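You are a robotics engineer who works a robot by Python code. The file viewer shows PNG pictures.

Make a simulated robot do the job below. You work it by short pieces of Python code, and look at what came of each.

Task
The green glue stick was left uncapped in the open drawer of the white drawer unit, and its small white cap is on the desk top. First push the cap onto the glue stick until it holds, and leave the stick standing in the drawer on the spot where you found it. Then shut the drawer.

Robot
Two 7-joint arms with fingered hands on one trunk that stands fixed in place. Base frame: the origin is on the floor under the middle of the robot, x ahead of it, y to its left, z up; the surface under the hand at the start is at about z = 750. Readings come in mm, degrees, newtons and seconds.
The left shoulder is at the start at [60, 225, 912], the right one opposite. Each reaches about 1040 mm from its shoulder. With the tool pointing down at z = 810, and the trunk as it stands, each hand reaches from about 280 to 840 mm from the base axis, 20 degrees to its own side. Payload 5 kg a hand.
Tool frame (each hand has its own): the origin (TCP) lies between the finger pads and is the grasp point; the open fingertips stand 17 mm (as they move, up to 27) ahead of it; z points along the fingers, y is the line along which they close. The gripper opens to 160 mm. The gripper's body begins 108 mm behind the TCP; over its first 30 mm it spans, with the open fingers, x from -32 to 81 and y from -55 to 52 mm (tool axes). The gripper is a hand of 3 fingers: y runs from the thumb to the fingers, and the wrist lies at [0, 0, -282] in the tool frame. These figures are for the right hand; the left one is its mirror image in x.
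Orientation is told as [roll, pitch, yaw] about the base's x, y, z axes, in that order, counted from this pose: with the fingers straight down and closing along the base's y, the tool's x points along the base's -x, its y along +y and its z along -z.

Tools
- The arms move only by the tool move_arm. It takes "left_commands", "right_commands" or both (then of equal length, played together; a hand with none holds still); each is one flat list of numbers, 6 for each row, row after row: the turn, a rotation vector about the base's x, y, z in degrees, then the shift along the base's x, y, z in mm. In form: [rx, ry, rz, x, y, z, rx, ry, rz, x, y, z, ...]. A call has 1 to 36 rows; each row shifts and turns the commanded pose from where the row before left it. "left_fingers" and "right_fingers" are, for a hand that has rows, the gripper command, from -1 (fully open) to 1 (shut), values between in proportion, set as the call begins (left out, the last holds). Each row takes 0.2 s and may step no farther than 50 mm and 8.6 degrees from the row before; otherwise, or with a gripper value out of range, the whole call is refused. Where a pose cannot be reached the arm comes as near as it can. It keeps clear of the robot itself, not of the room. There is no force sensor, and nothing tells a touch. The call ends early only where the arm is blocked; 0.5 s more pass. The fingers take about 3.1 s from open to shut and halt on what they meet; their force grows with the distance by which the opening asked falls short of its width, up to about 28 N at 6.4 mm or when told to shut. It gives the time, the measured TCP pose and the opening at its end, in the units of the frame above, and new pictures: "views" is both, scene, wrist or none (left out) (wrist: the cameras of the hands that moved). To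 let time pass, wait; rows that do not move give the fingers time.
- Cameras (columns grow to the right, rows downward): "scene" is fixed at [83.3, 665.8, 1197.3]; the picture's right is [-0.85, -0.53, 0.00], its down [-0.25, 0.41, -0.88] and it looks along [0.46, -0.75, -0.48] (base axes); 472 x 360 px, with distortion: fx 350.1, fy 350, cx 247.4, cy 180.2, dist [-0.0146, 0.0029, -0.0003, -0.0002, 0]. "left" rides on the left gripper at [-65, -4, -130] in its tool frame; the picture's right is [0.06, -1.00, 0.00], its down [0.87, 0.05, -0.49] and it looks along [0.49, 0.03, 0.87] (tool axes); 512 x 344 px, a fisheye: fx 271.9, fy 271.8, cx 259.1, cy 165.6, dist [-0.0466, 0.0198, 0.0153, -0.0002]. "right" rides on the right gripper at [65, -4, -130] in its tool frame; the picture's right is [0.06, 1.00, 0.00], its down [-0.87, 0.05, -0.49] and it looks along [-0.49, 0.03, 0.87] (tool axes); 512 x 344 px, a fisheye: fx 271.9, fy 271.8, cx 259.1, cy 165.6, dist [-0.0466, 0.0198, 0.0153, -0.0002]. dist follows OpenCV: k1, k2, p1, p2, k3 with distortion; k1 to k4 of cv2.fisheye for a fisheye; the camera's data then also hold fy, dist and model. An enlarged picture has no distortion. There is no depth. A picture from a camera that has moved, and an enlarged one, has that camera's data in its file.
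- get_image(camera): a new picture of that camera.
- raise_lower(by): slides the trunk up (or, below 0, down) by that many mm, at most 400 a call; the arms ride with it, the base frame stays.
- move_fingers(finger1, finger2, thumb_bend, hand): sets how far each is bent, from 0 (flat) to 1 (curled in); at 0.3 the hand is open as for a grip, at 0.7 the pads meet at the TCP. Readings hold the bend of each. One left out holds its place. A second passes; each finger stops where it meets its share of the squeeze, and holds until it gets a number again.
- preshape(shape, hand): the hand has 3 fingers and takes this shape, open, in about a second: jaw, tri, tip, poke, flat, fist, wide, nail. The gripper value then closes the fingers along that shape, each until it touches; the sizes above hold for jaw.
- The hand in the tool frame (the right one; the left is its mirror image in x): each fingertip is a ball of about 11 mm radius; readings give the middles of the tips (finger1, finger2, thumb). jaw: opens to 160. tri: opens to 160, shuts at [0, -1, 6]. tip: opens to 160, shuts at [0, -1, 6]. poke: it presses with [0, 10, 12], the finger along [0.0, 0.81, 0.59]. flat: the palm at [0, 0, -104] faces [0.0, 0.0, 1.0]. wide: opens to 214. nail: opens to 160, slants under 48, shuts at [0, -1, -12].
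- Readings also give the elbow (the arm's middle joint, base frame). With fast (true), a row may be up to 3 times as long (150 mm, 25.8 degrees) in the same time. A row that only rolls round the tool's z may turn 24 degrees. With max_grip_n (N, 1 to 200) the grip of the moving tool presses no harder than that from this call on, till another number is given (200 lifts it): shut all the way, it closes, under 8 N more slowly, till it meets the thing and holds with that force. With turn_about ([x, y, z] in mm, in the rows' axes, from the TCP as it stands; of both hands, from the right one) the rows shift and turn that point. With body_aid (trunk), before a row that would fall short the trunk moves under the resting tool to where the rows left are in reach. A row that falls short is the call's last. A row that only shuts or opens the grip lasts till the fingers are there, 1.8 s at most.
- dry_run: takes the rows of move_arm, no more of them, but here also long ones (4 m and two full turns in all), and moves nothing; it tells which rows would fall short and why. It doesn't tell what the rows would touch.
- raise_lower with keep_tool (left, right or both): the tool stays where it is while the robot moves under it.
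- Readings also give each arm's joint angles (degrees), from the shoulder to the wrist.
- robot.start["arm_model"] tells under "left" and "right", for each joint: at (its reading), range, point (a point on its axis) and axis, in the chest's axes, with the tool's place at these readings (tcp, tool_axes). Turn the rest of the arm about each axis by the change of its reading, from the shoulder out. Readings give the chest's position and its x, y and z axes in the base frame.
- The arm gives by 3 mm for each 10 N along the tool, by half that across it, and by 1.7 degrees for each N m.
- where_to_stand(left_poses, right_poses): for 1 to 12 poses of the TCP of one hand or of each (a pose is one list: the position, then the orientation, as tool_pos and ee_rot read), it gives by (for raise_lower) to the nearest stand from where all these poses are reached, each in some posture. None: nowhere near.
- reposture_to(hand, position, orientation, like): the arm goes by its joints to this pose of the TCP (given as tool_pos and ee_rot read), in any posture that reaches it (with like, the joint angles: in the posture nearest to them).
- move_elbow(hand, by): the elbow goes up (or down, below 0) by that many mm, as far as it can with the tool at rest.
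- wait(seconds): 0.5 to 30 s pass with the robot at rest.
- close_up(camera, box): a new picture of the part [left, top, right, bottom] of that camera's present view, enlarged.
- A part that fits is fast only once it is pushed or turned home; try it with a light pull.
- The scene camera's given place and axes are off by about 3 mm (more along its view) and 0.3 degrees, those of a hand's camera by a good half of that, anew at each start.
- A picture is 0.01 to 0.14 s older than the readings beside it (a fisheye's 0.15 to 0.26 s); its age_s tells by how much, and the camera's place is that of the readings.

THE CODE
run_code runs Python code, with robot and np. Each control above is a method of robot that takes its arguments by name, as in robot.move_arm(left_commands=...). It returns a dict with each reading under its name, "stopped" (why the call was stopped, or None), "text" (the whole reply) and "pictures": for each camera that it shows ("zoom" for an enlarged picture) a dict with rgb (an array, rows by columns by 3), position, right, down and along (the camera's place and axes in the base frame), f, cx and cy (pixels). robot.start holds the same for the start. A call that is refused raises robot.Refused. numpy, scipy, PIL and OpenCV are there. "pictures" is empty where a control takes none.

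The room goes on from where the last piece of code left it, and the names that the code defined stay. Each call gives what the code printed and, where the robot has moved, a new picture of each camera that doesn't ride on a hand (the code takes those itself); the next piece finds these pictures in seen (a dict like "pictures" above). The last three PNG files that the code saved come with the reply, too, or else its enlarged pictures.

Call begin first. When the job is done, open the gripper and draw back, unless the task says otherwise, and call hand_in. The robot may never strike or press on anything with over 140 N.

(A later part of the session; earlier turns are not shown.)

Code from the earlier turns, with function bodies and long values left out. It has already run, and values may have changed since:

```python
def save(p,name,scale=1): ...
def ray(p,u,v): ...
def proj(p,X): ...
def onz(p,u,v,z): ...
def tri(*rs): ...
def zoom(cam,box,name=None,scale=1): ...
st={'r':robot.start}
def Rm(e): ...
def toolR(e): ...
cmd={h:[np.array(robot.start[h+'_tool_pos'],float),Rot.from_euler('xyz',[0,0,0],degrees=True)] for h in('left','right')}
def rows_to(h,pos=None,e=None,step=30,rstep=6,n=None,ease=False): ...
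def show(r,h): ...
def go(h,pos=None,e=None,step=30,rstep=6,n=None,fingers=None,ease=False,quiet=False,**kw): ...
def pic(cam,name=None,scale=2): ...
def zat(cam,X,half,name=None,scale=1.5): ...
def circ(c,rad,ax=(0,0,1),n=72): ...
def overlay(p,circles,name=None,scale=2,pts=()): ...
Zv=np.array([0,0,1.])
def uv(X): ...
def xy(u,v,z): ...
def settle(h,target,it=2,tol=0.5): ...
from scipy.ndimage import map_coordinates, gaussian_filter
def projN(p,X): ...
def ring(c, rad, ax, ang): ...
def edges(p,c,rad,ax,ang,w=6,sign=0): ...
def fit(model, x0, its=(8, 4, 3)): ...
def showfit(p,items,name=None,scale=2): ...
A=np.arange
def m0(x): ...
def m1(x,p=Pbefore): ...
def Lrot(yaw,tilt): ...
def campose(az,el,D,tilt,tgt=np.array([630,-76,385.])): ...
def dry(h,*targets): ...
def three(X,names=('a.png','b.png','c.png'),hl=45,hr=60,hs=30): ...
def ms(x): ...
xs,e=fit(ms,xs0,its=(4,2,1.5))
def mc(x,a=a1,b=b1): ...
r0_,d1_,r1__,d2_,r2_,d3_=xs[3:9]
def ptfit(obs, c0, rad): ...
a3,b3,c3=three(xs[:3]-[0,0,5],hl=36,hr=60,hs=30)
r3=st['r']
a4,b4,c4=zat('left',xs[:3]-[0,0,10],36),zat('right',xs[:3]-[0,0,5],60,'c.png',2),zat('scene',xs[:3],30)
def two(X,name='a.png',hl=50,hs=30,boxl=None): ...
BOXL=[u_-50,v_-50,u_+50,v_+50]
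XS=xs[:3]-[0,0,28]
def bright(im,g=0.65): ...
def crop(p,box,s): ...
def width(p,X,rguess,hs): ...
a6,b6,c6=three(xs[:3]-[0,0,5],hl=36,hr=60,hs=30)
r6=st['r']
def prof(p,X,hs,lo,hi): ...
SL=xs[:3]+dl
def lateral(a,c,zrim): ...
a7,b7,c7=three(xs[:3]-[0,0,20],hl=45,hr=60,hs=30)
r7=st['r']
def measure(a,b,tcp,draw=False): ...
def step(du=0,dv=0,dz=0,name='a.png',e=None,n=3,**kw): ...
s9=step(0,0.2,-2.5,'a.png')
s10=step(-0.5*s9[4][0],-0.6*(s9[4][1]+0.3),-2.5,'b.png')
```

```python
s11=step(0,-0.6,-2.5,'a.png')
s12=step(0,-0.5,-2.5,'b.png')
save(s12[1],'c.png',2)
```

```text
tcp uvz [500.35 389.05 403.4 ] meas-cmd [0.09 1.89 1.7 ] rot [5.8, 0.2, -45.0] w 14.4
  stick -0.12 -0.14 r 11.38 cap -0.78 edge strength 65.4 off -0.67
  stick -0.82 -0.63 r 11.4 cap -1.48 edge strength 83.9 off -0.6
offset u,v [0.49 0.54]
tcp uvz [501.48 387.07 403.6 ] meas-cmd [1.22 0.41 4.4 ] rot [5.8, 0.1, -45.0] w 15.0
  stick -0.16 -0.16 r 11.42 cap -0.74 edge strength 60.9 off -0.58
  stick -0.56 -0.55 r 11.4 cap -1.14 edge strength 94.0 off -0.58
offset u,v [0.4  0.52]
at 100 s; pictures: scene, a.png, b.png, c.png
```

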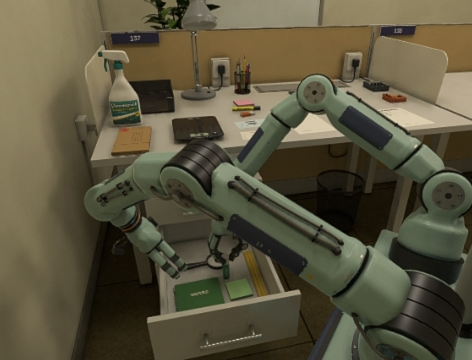

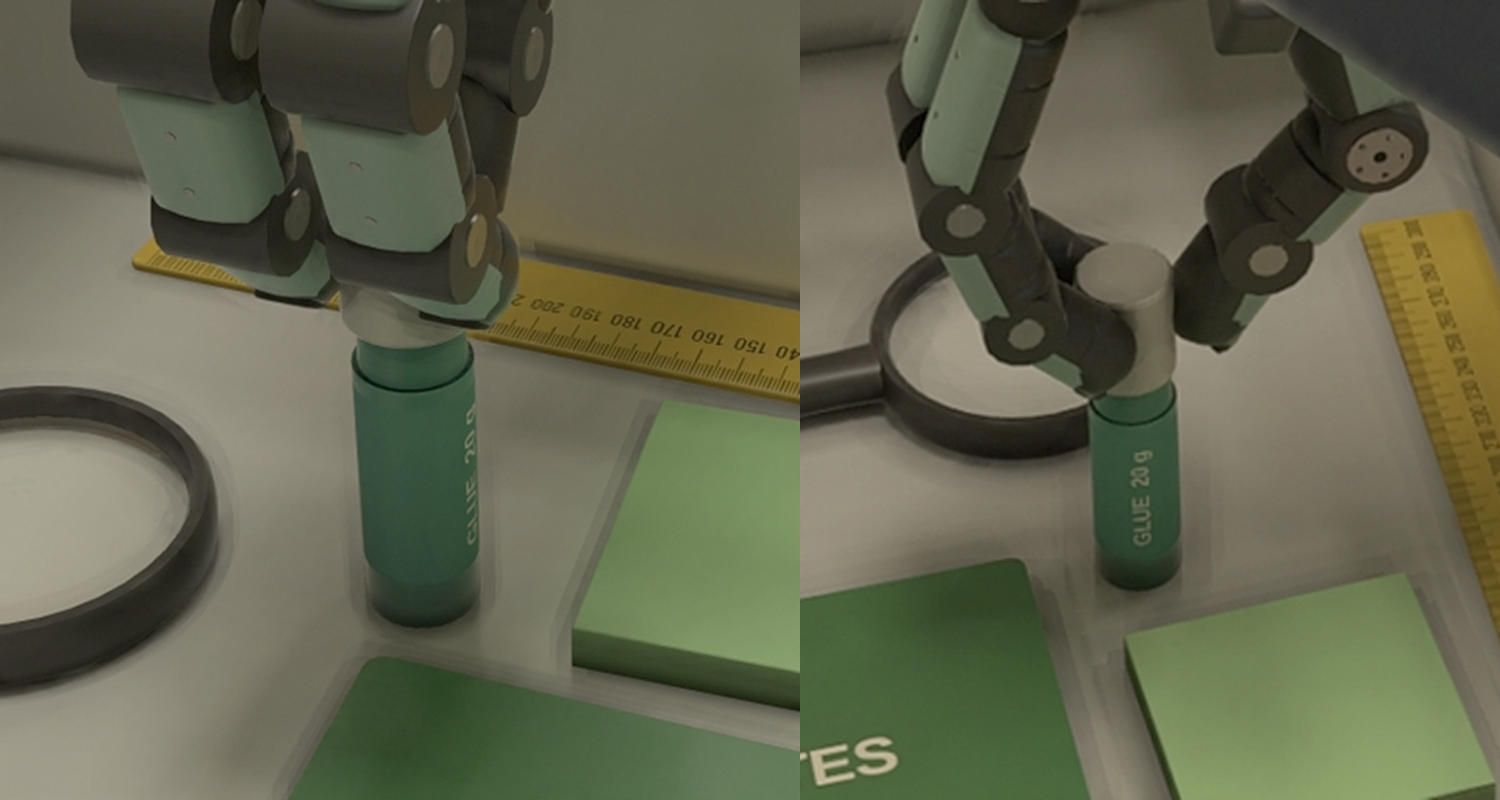

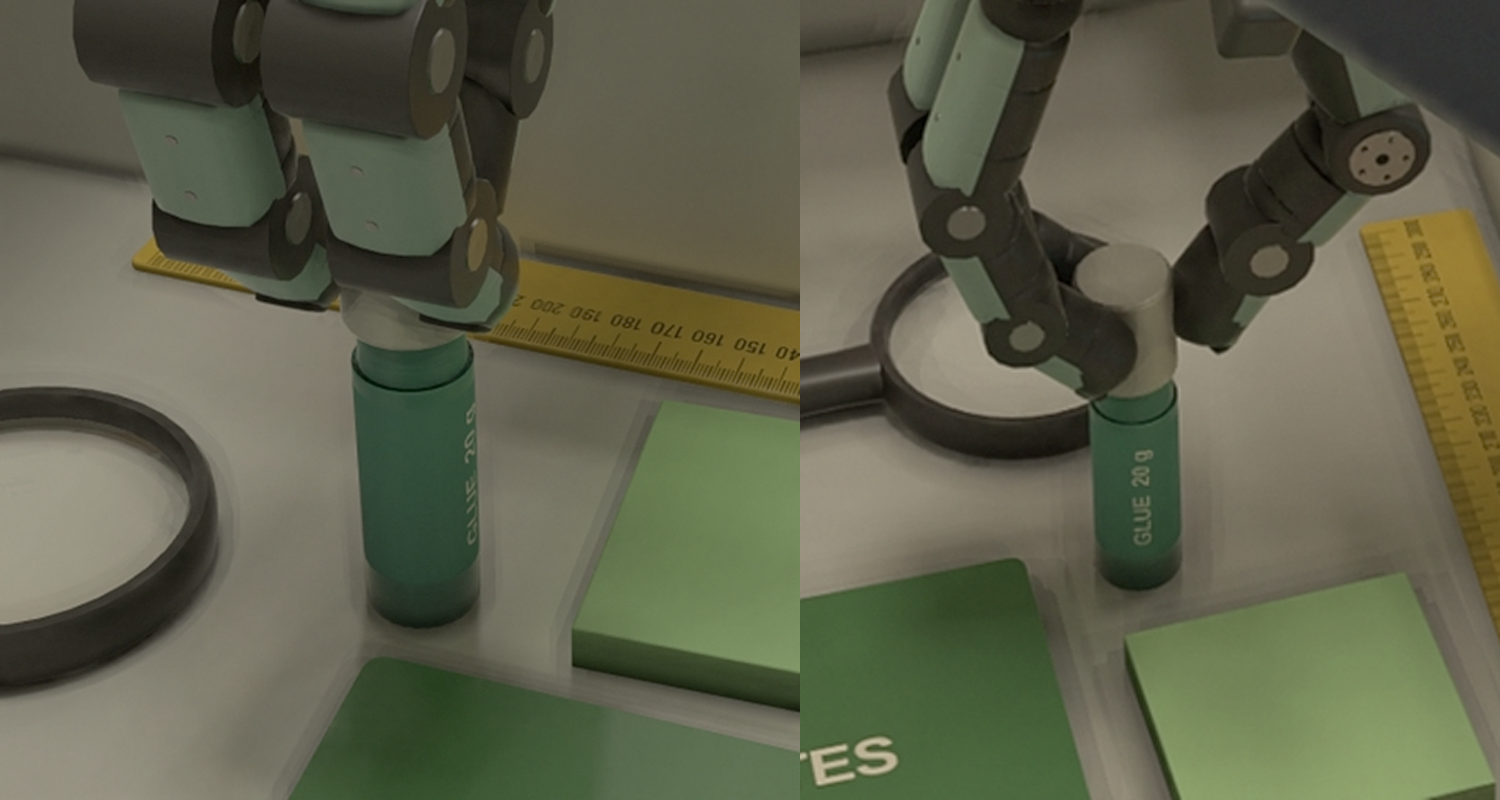

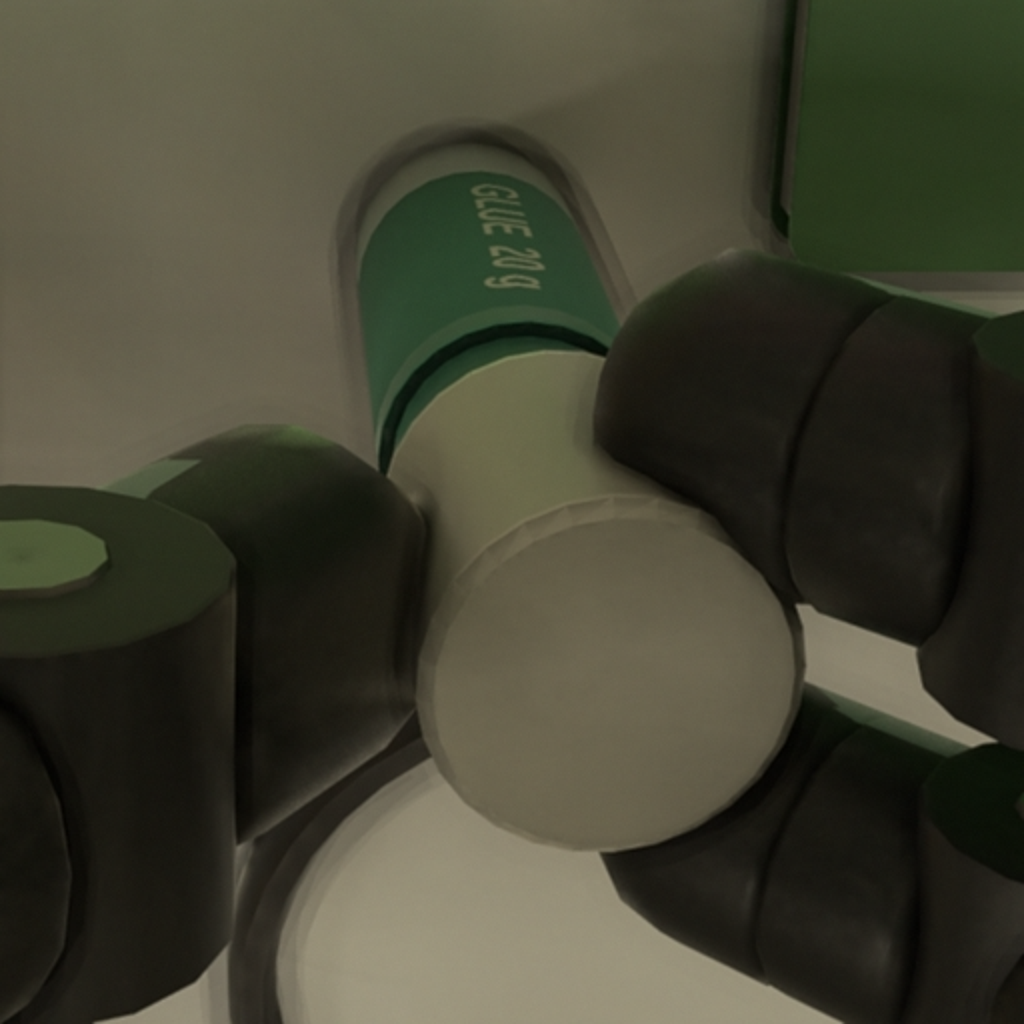

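```python
def gapL(a):
    # near-side rim and shoulder along the stick's middle in the left picture
    d=a['position']-SL; d[2]=0; d/=np.linalg.norm(d); s=np.cross(d,Zv)
    g=gaussian_filter(a['rgb'].astype(float),(0.7,0.7,0))
    def pr(rad,hs):
        o=0
        for t in (-2,-1,0,1,2):
            q=projN(a,SL+d*np.sqrt(rad**2-t*t)+s*t+np.outer(hs,Zv)); o=o+map_coordinates(g[...,0],[q[:,1],q[:,0]],order=3)
        return np.gradient(o)
    hs=np.arange(-26,0,0.02); h=hs[np.argmax(pr(12.4,hs))]
    return h+d2_
print([round(gapL(s[0]),1) for s in (s9,s10,s11,s12)])
s13=step(-0.5,-0.1,6.5,'a.png'); print(gapL(s13[0]))
```

```text
[np.float64(12.9), np.float64(11.3), np.float64(10.8), np.float64(10.5)]
tcp uvz [500.21 386.22 404.8 ] meas-cmd [ 0.45 -0.34 -0.9 ] rot [5.7, 0.2, -45.0] w 15.0
  stick -0.23 -0.13 r 11.33 cap -0.2 edge strength 66.8 off 0.06
  stick -0.83 -0.61 r 11.39 cap -0.03 edge strength 84.6 off 0.87
offset u,v [ 0.35 -0.93]
12.739422856763738
at 101 s; pictures: scene, a.png
```

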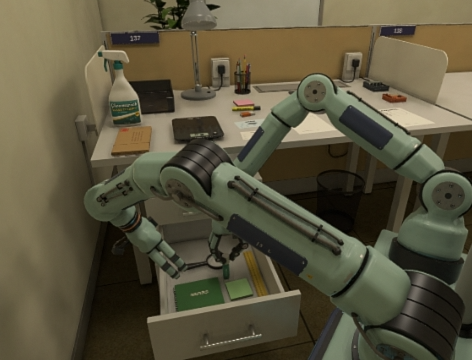

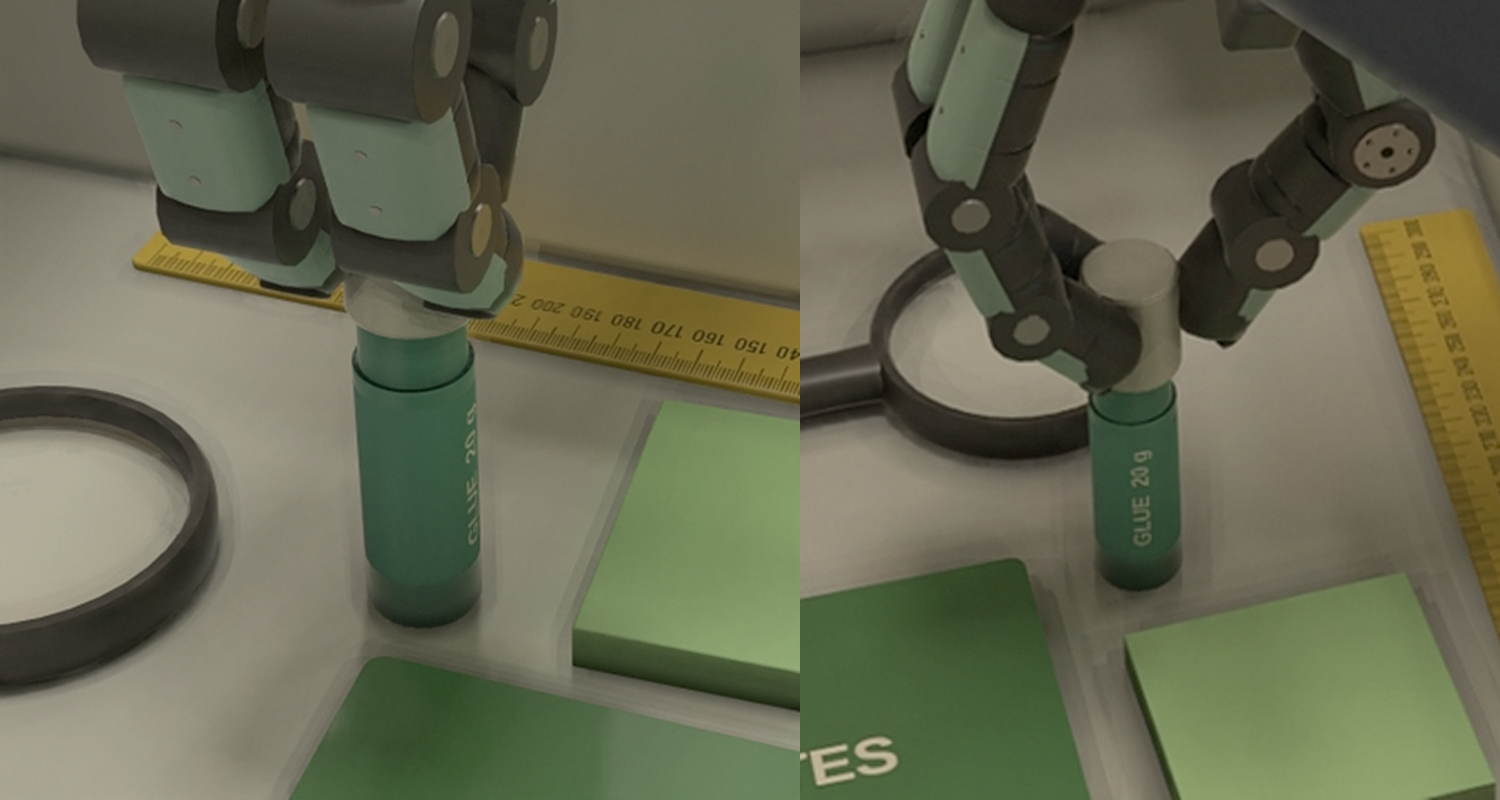

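```python
s14=step(-0.3,0.1,-2.5,'a.png'); print(gapL(s14[0]))
s15=step(0,0,-2.0,'b.png'); print(gapL(s15[0]))
```

```text
tcp uvz [499.64 386.08 403.4 ] meas-cmd [ 0.18 -0.58  0.2 ] rot [5.7, 0.2, -45.0] w 15.0
  stick -0.34 -0.16 r 11.36 cap 0.29 edge strength 57.2 off 0.69
  stick -1.02 -0.73 r 11.36 cap -0.45 edge strength 94.9 off 0.65
offset u,v [-0.49 -0.58]
10.939422856763777
tcp uvz [499.85 386.86 403.6 ] meas-cmd [0.39 0.2  2.4 ] rot [5.8, 0.1, -45.0] w 15.1
  stick -0.94 -0.6 r 11.4 cap -0.38 edge strength 63.9 off 0.66
  stick -1.24 -0.97 r 11.44 cap -0.94 edge strength 89.6 off 0.38
offset u,v [-0.59 -0.29]
10.919422856763777
at 104 s; pictures: scene, a.png, b.png
```

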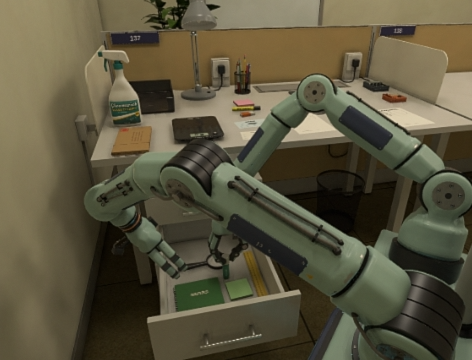

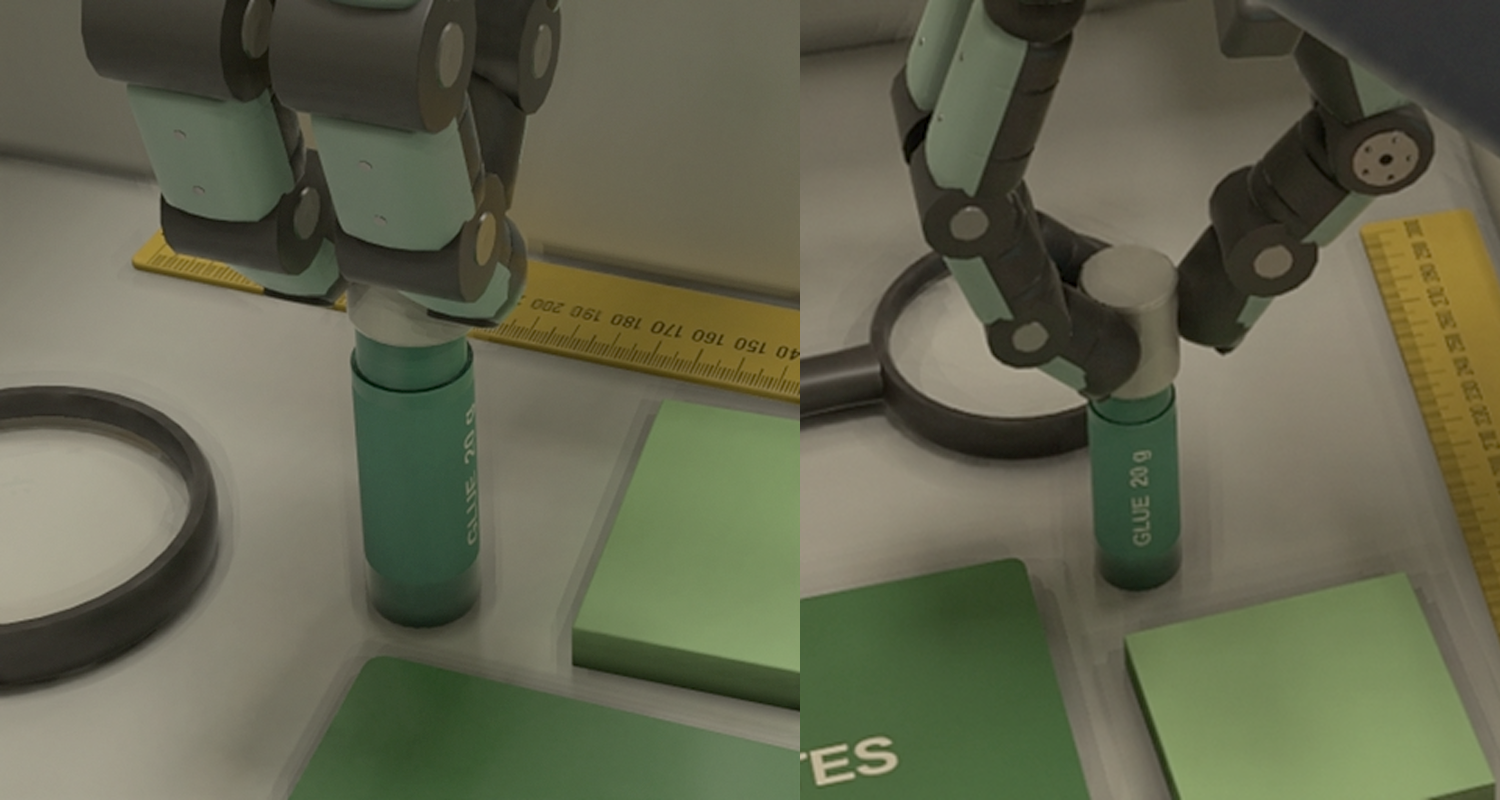

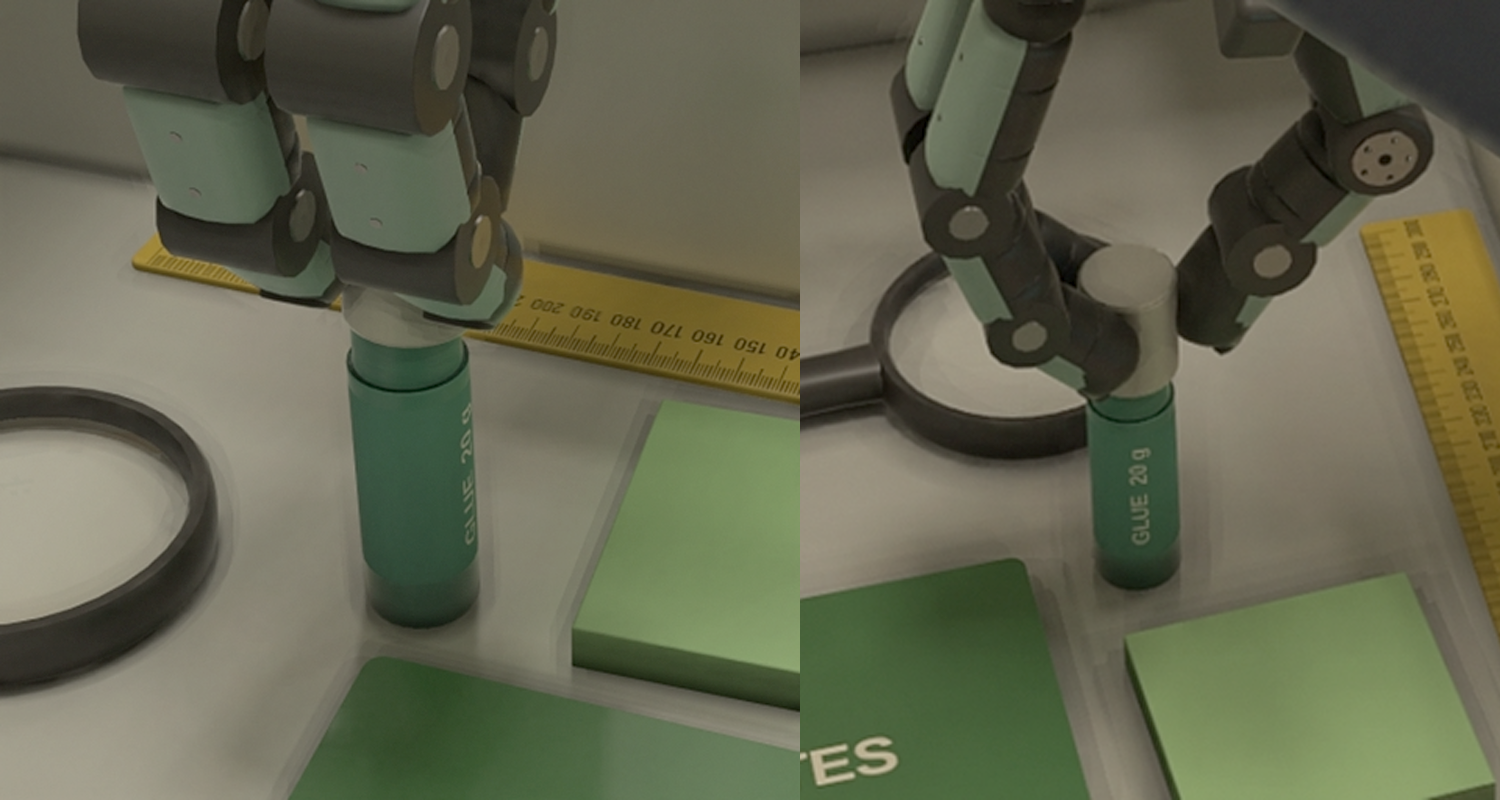

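```python
s16=step(0.2,0.2,4.5,'a.png',n=4); print(gapL(s16[0]))
r=go('right',n=5,fingers=1,max_grip_n=200); robot.wait(seconds=1.0)
s17=step(0,0,0,'b.png',n=1); print(gapL(s17[0]),s17[3]['right_fingertips'])
save(s17[1],'c.png',2)
```

```text
tcp uvz [500.   387.28 404.4 ] meas-cmd [ 0.34  0.42 -1.3 ] rot [5.7, 0.2, -45.0] w 14.4
  stick -0.45 -0.37 r 11.37 cap -0.47 edge strength 56.6 off -0.0
  stick -1.06 -0.83 r 11.38 cap -1.42 edge strength 82.7 off -0.29
offset u,v [-0.14  0.31]
11.999422856763754
right t 106.6 pos [627.4, -79.7, 404.3] rot [5.7, 0.2, -45.0] w 14.0 stopped None
tcp uvz [500.07 387.35 404.3 ] meas-cmd [ 0.41  0.49 -1.4 ] rot [5.7, 0.2, -45.0] w 14.0
  stick -0.46 -0.39 r 11.36 cap -0.61 edge strength 63.9 off -0.12
  stick -1.05 -0.84 r 11.39 cap -1.47 edge strength 84.4 off -0.36
offset u,v [-0.03  0.36]
11.899422856763756 [[14.7, 13.2, 4.9], [-14.3, 15.1, 6.3], [0.1, -17.0, 4.5]]
at 108 s; pictures: scene, a.png, b.png, c.png
```

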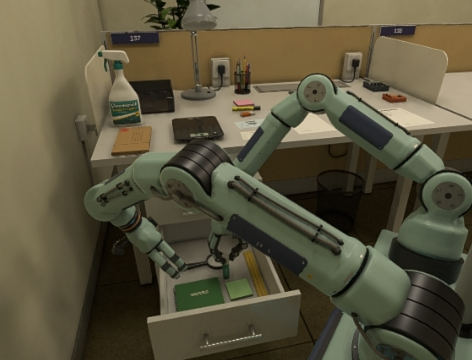

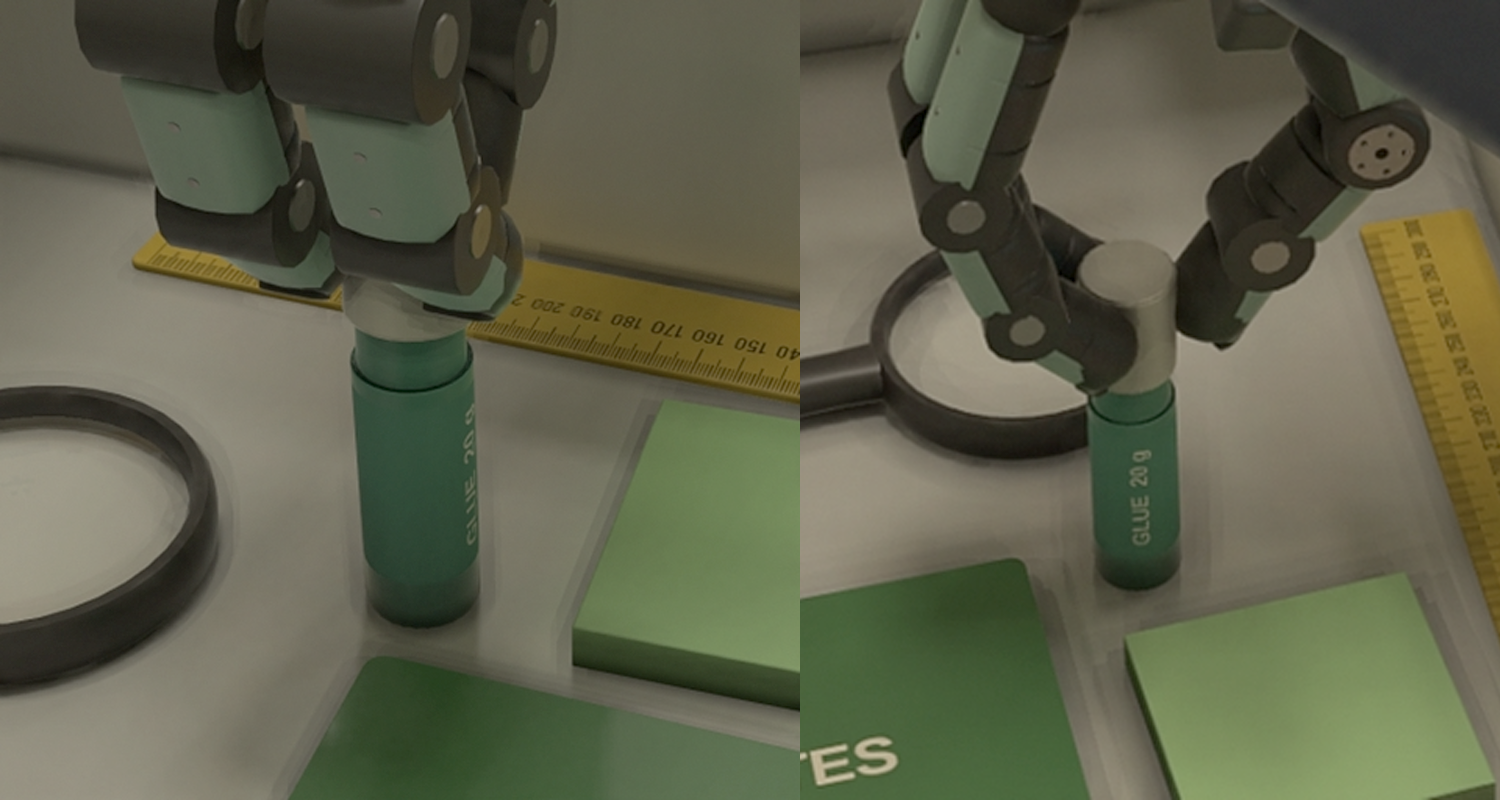

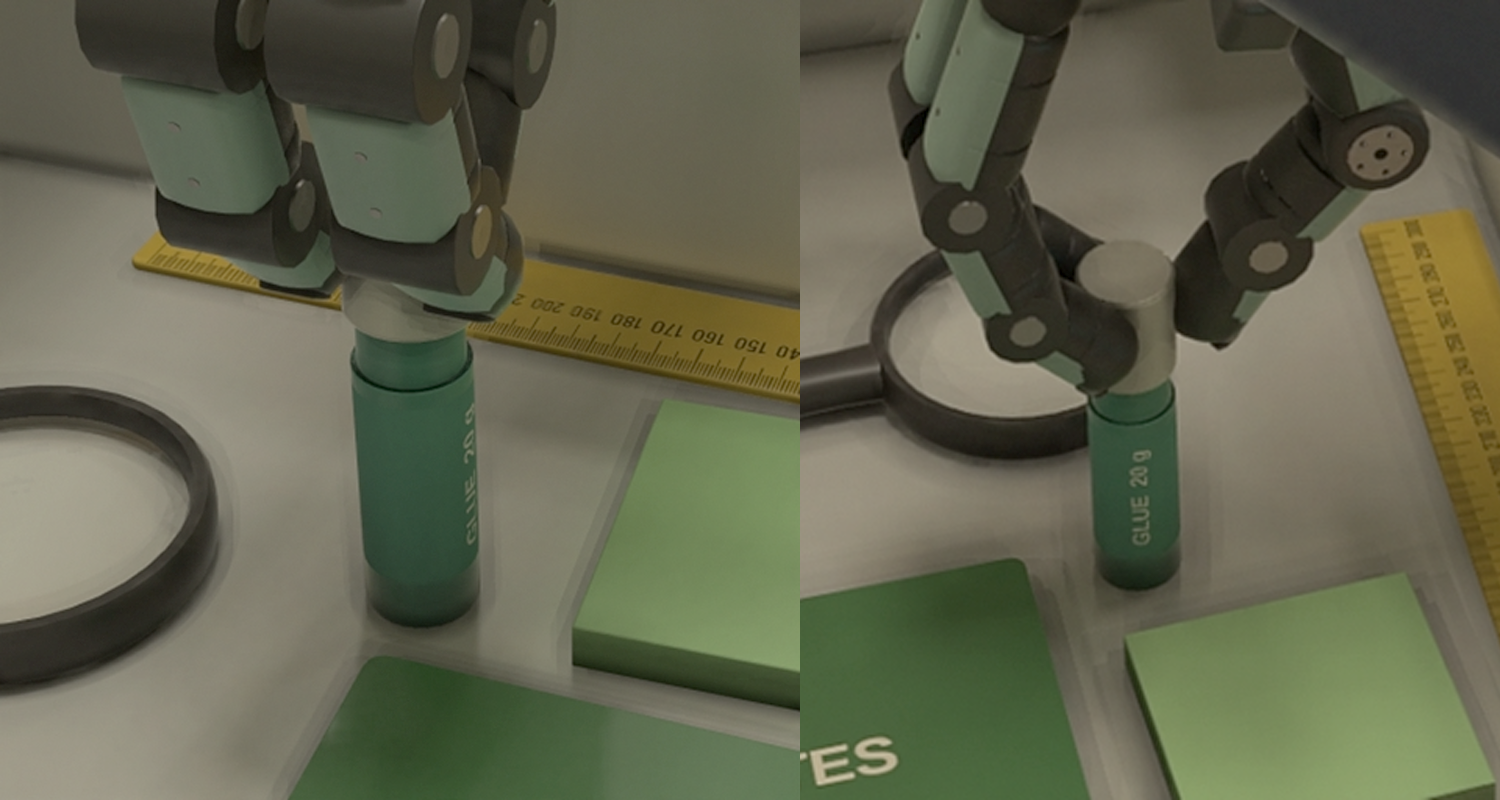

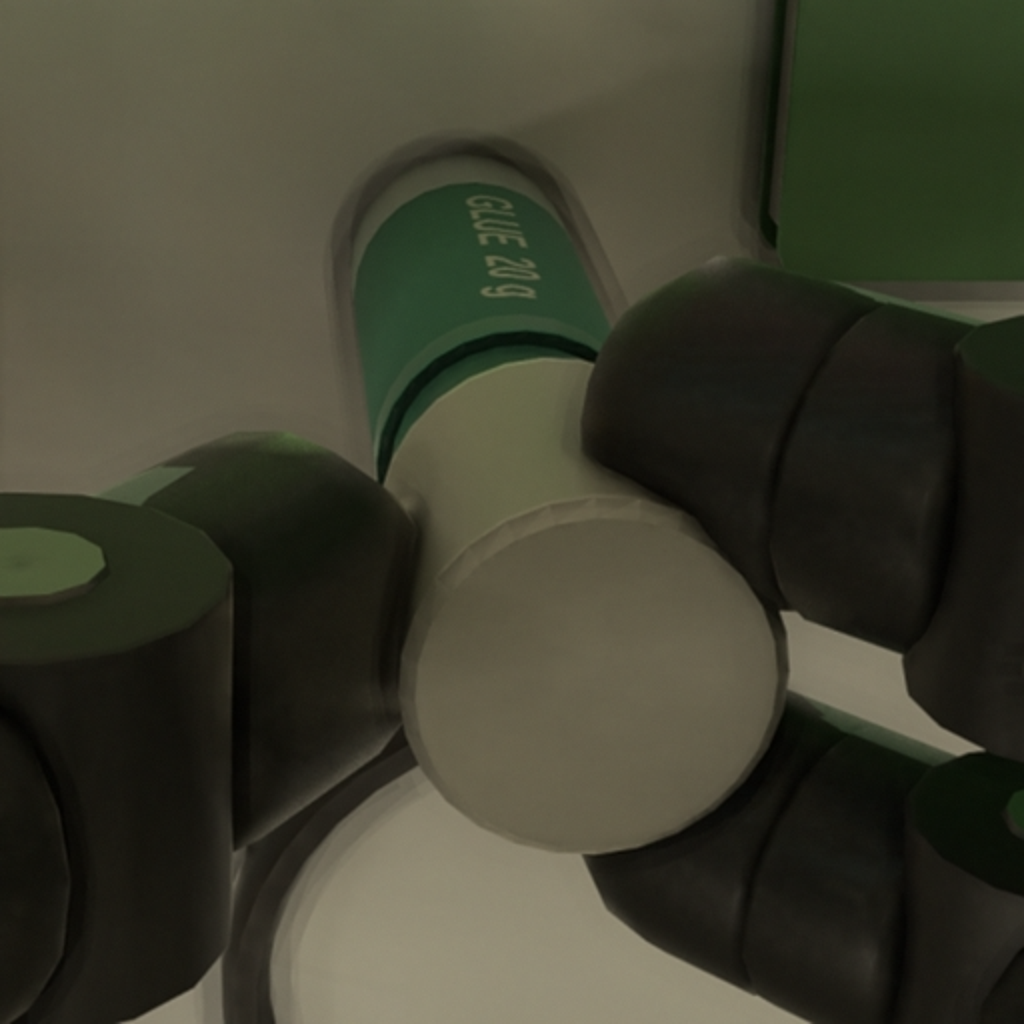

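```python
s18=step(0,-0.8,-5,'a.png',n=4); print(gapL(s18[0]))
s19=step(0,-0.6,-3.5,'b.png',n=4); print(gapL(s19[0]),s19[3]['right_fingertips'])
save(s19[1],'c.png',2)
```

```text
tcp uvz [499.43 387.28 402.9 ] meas-cmd [-0.23  1.22  2.2 ] rot [5.8, 0.2, -45.0] w 14.0
  stick -0.29 -0.28 r 11.41 cap -0.15 edge strength 52.2 off 0.14
  stick -0.62 -0.65 r 11.42 cap -0.98 edge strength 88.2 off -0.37
offset u,v [-0.35  0.42]
10.679422856763782
tcp uvz [501.27 387.99 402.9 ] meas-cmd [1.61 2.53 5.7 ] rot [6.0, 0.1, -45.0] w 14.4
  stick -0.85 -0.78 r 11.41 cap -0.27 edge strength 44.9 off 0.6
  stick -0.7 -0.78 r 11.4 cap -1.16 edge strength 95.3 off -0.48
offset u,v [-0.94  0.63]
10.519422856763786 [[14.7, 13.2, 4.9], [-14.5, 16.0, 5.4], [-0.2, -17.2, 2.4]]
at 112 s; pictures: scene, a.png, b.png, c.png
```

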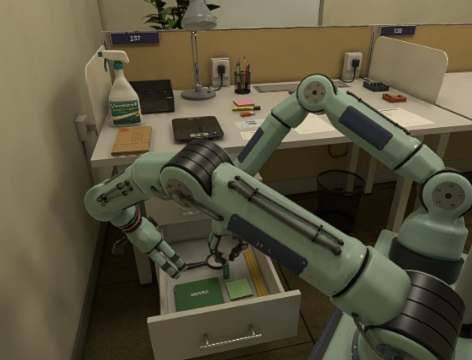

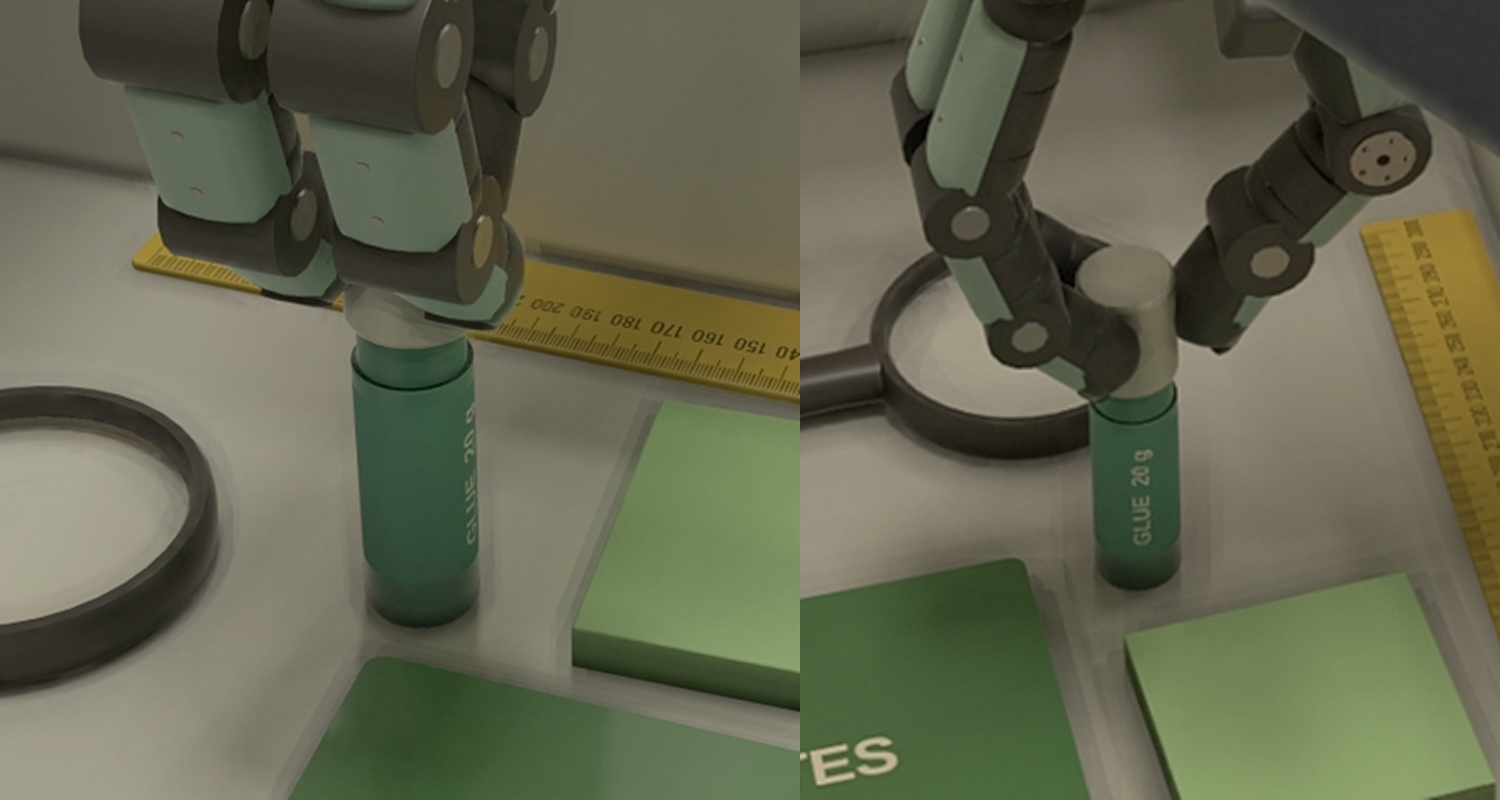

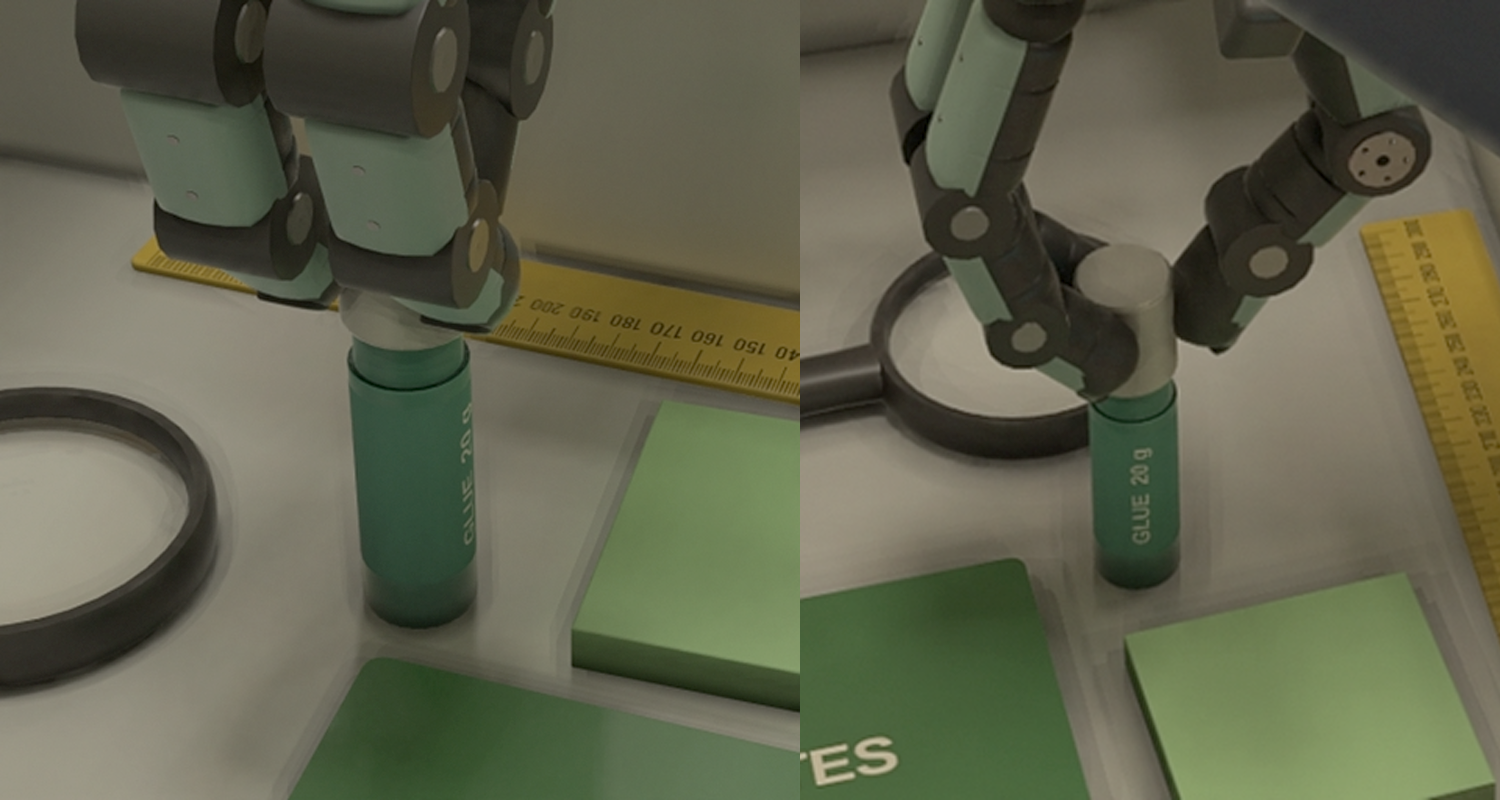

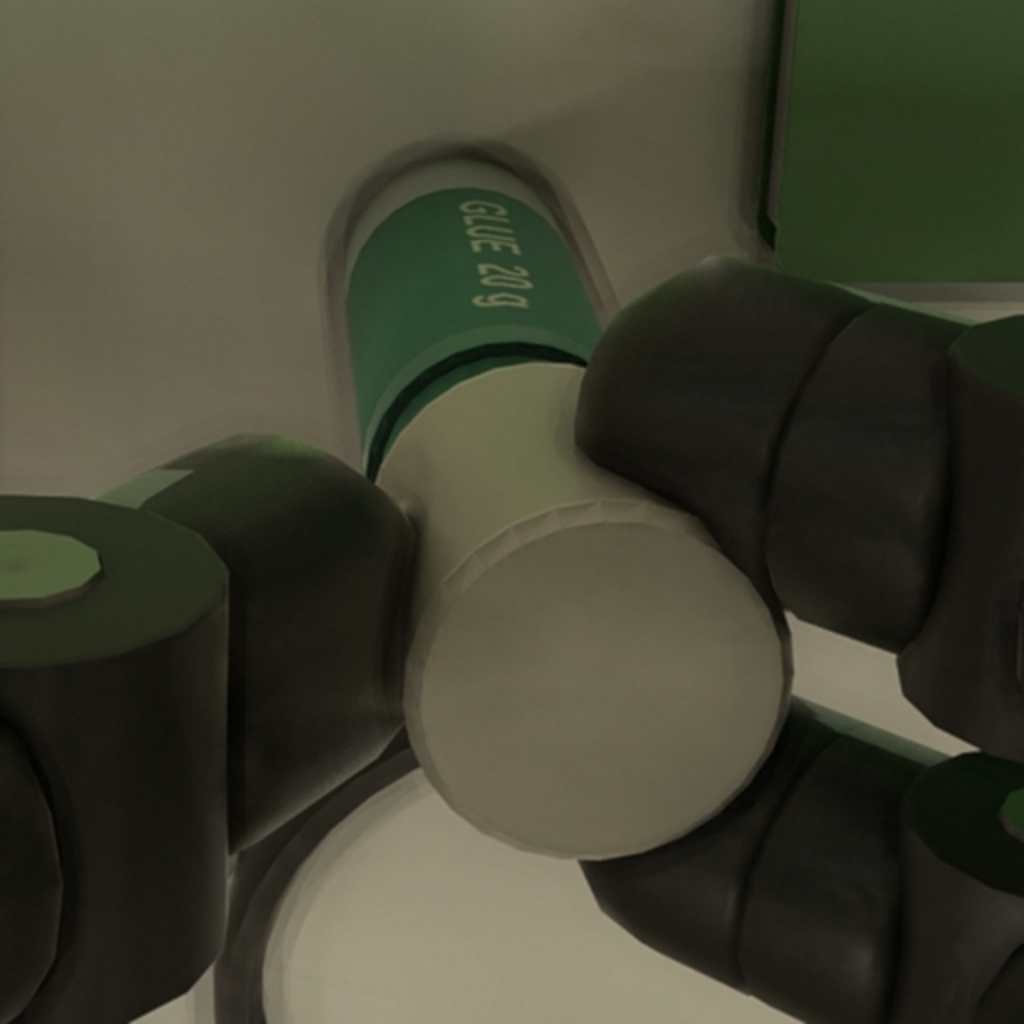

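```python
s20=step(-0.3,-0.9,-3.5,'a.png',n=4); print(gapL(s20[0]),s20[3]['right_fingertips'])
save(s20[1],'c.png',2)
```

```text
tcp uvz [500.21 386.93 401.2 ] meas-cmd [0.85 2.37 7.5 ] rot [6.1, 0.0, -45.0] w 15.9
  stick -1.04 -1.08 r 11.48 cap -0.41 edge strength 47.2 off 0.62
  stick -0.68 -0.89 r 11.4 cap -1.3 edge strength 77.8 off -0.67
offset u,v [-1.06  0.84]
11.519422856763764 [[15.7, 13.6, 5.3], [-14.5, 16.0, 5.4], [0.7, -16.0, 3.2]]
at 114 s; pictures: scene, a.png, c.png
```

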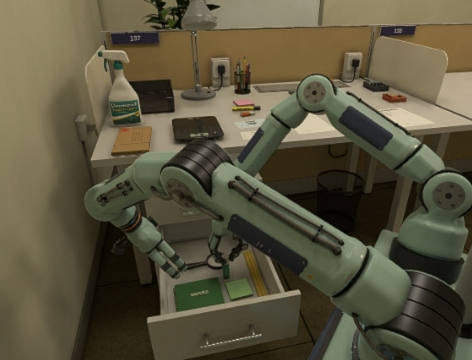

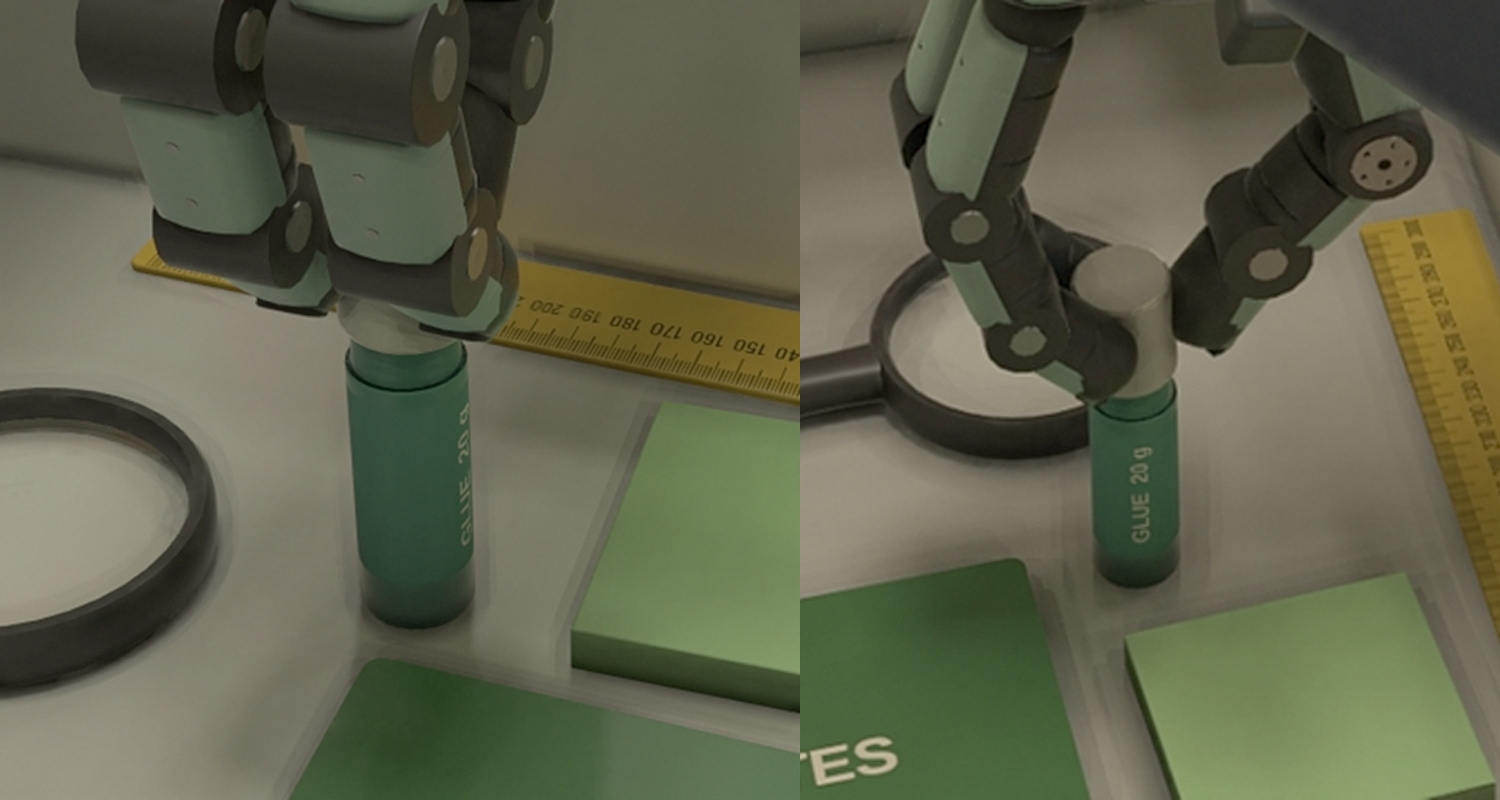

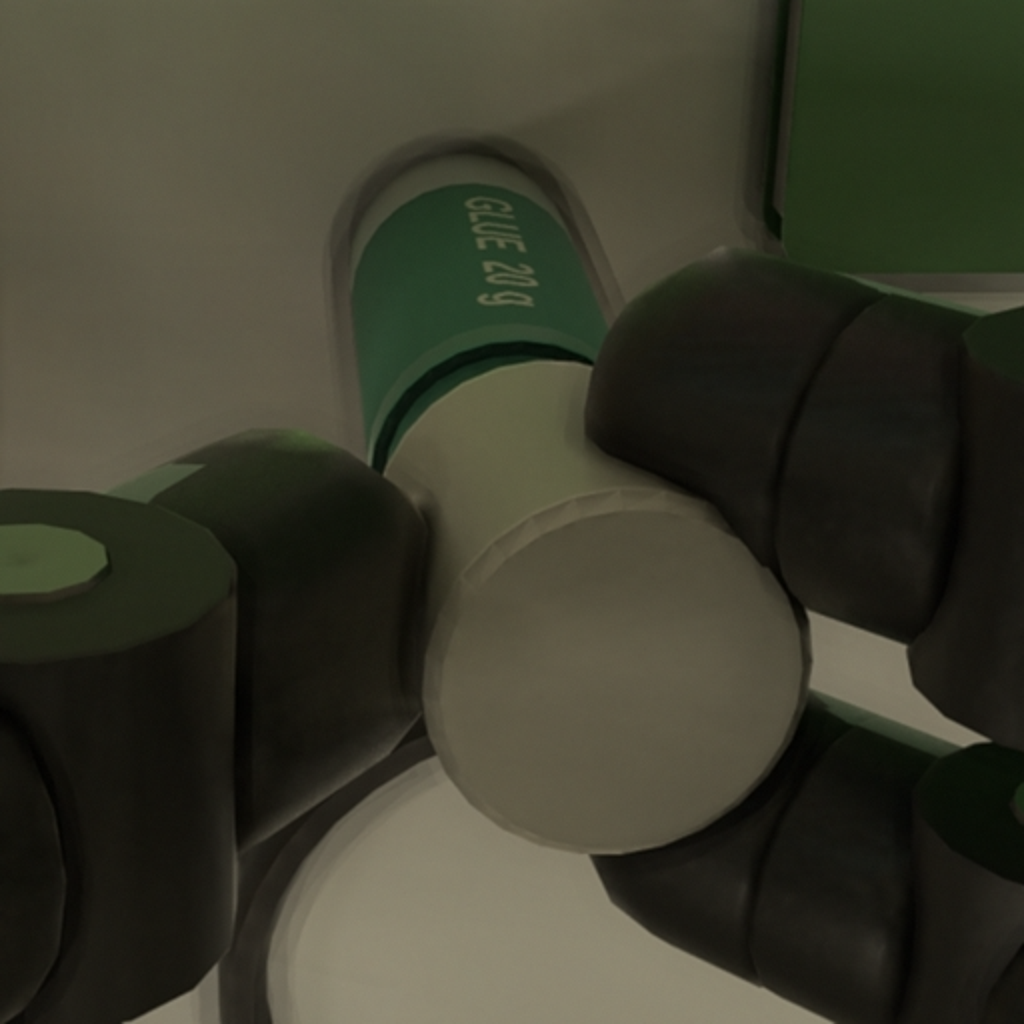

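```python
s21=step(0.5,1.6,12.5,'a.png',n=8); print(gapL(s21[0]),s21[3]['right_fingertips'])
save(s21[1],'c.png',2)
_=measure(s21[0],s21[1],s21[3]['right_tool_pos'])
```

```text
tcp uvz [500.49 386.79 405.1 ] meas-cmd [ 0.63  0.63 -1.1 ] rot [5.6, 0.2, -45.0] w 15.6
  stick -0.31 -0.24 r 11.45 cap -0.41 edge strength 60.1 off -0.08
  stick 0.16 0.41 r 11.38 cap -0.78 edge strength 85.6 off -0.86
offset u,v [-0.33  0.92]
14.5794228567637 [[15.7, 13.6, 5.3], [-15.4, 16.2, 5.5], [0.3, -17.0, 2.5]]
stick [497.69 389.12 393.32] d 1.1 rim [496.98 390.32 385.83] offset [-0.7  1.2 -7.5] gap to shoulder 13.2 res 0.23
at 116 s; pictures: scene, a.png, c.png
```

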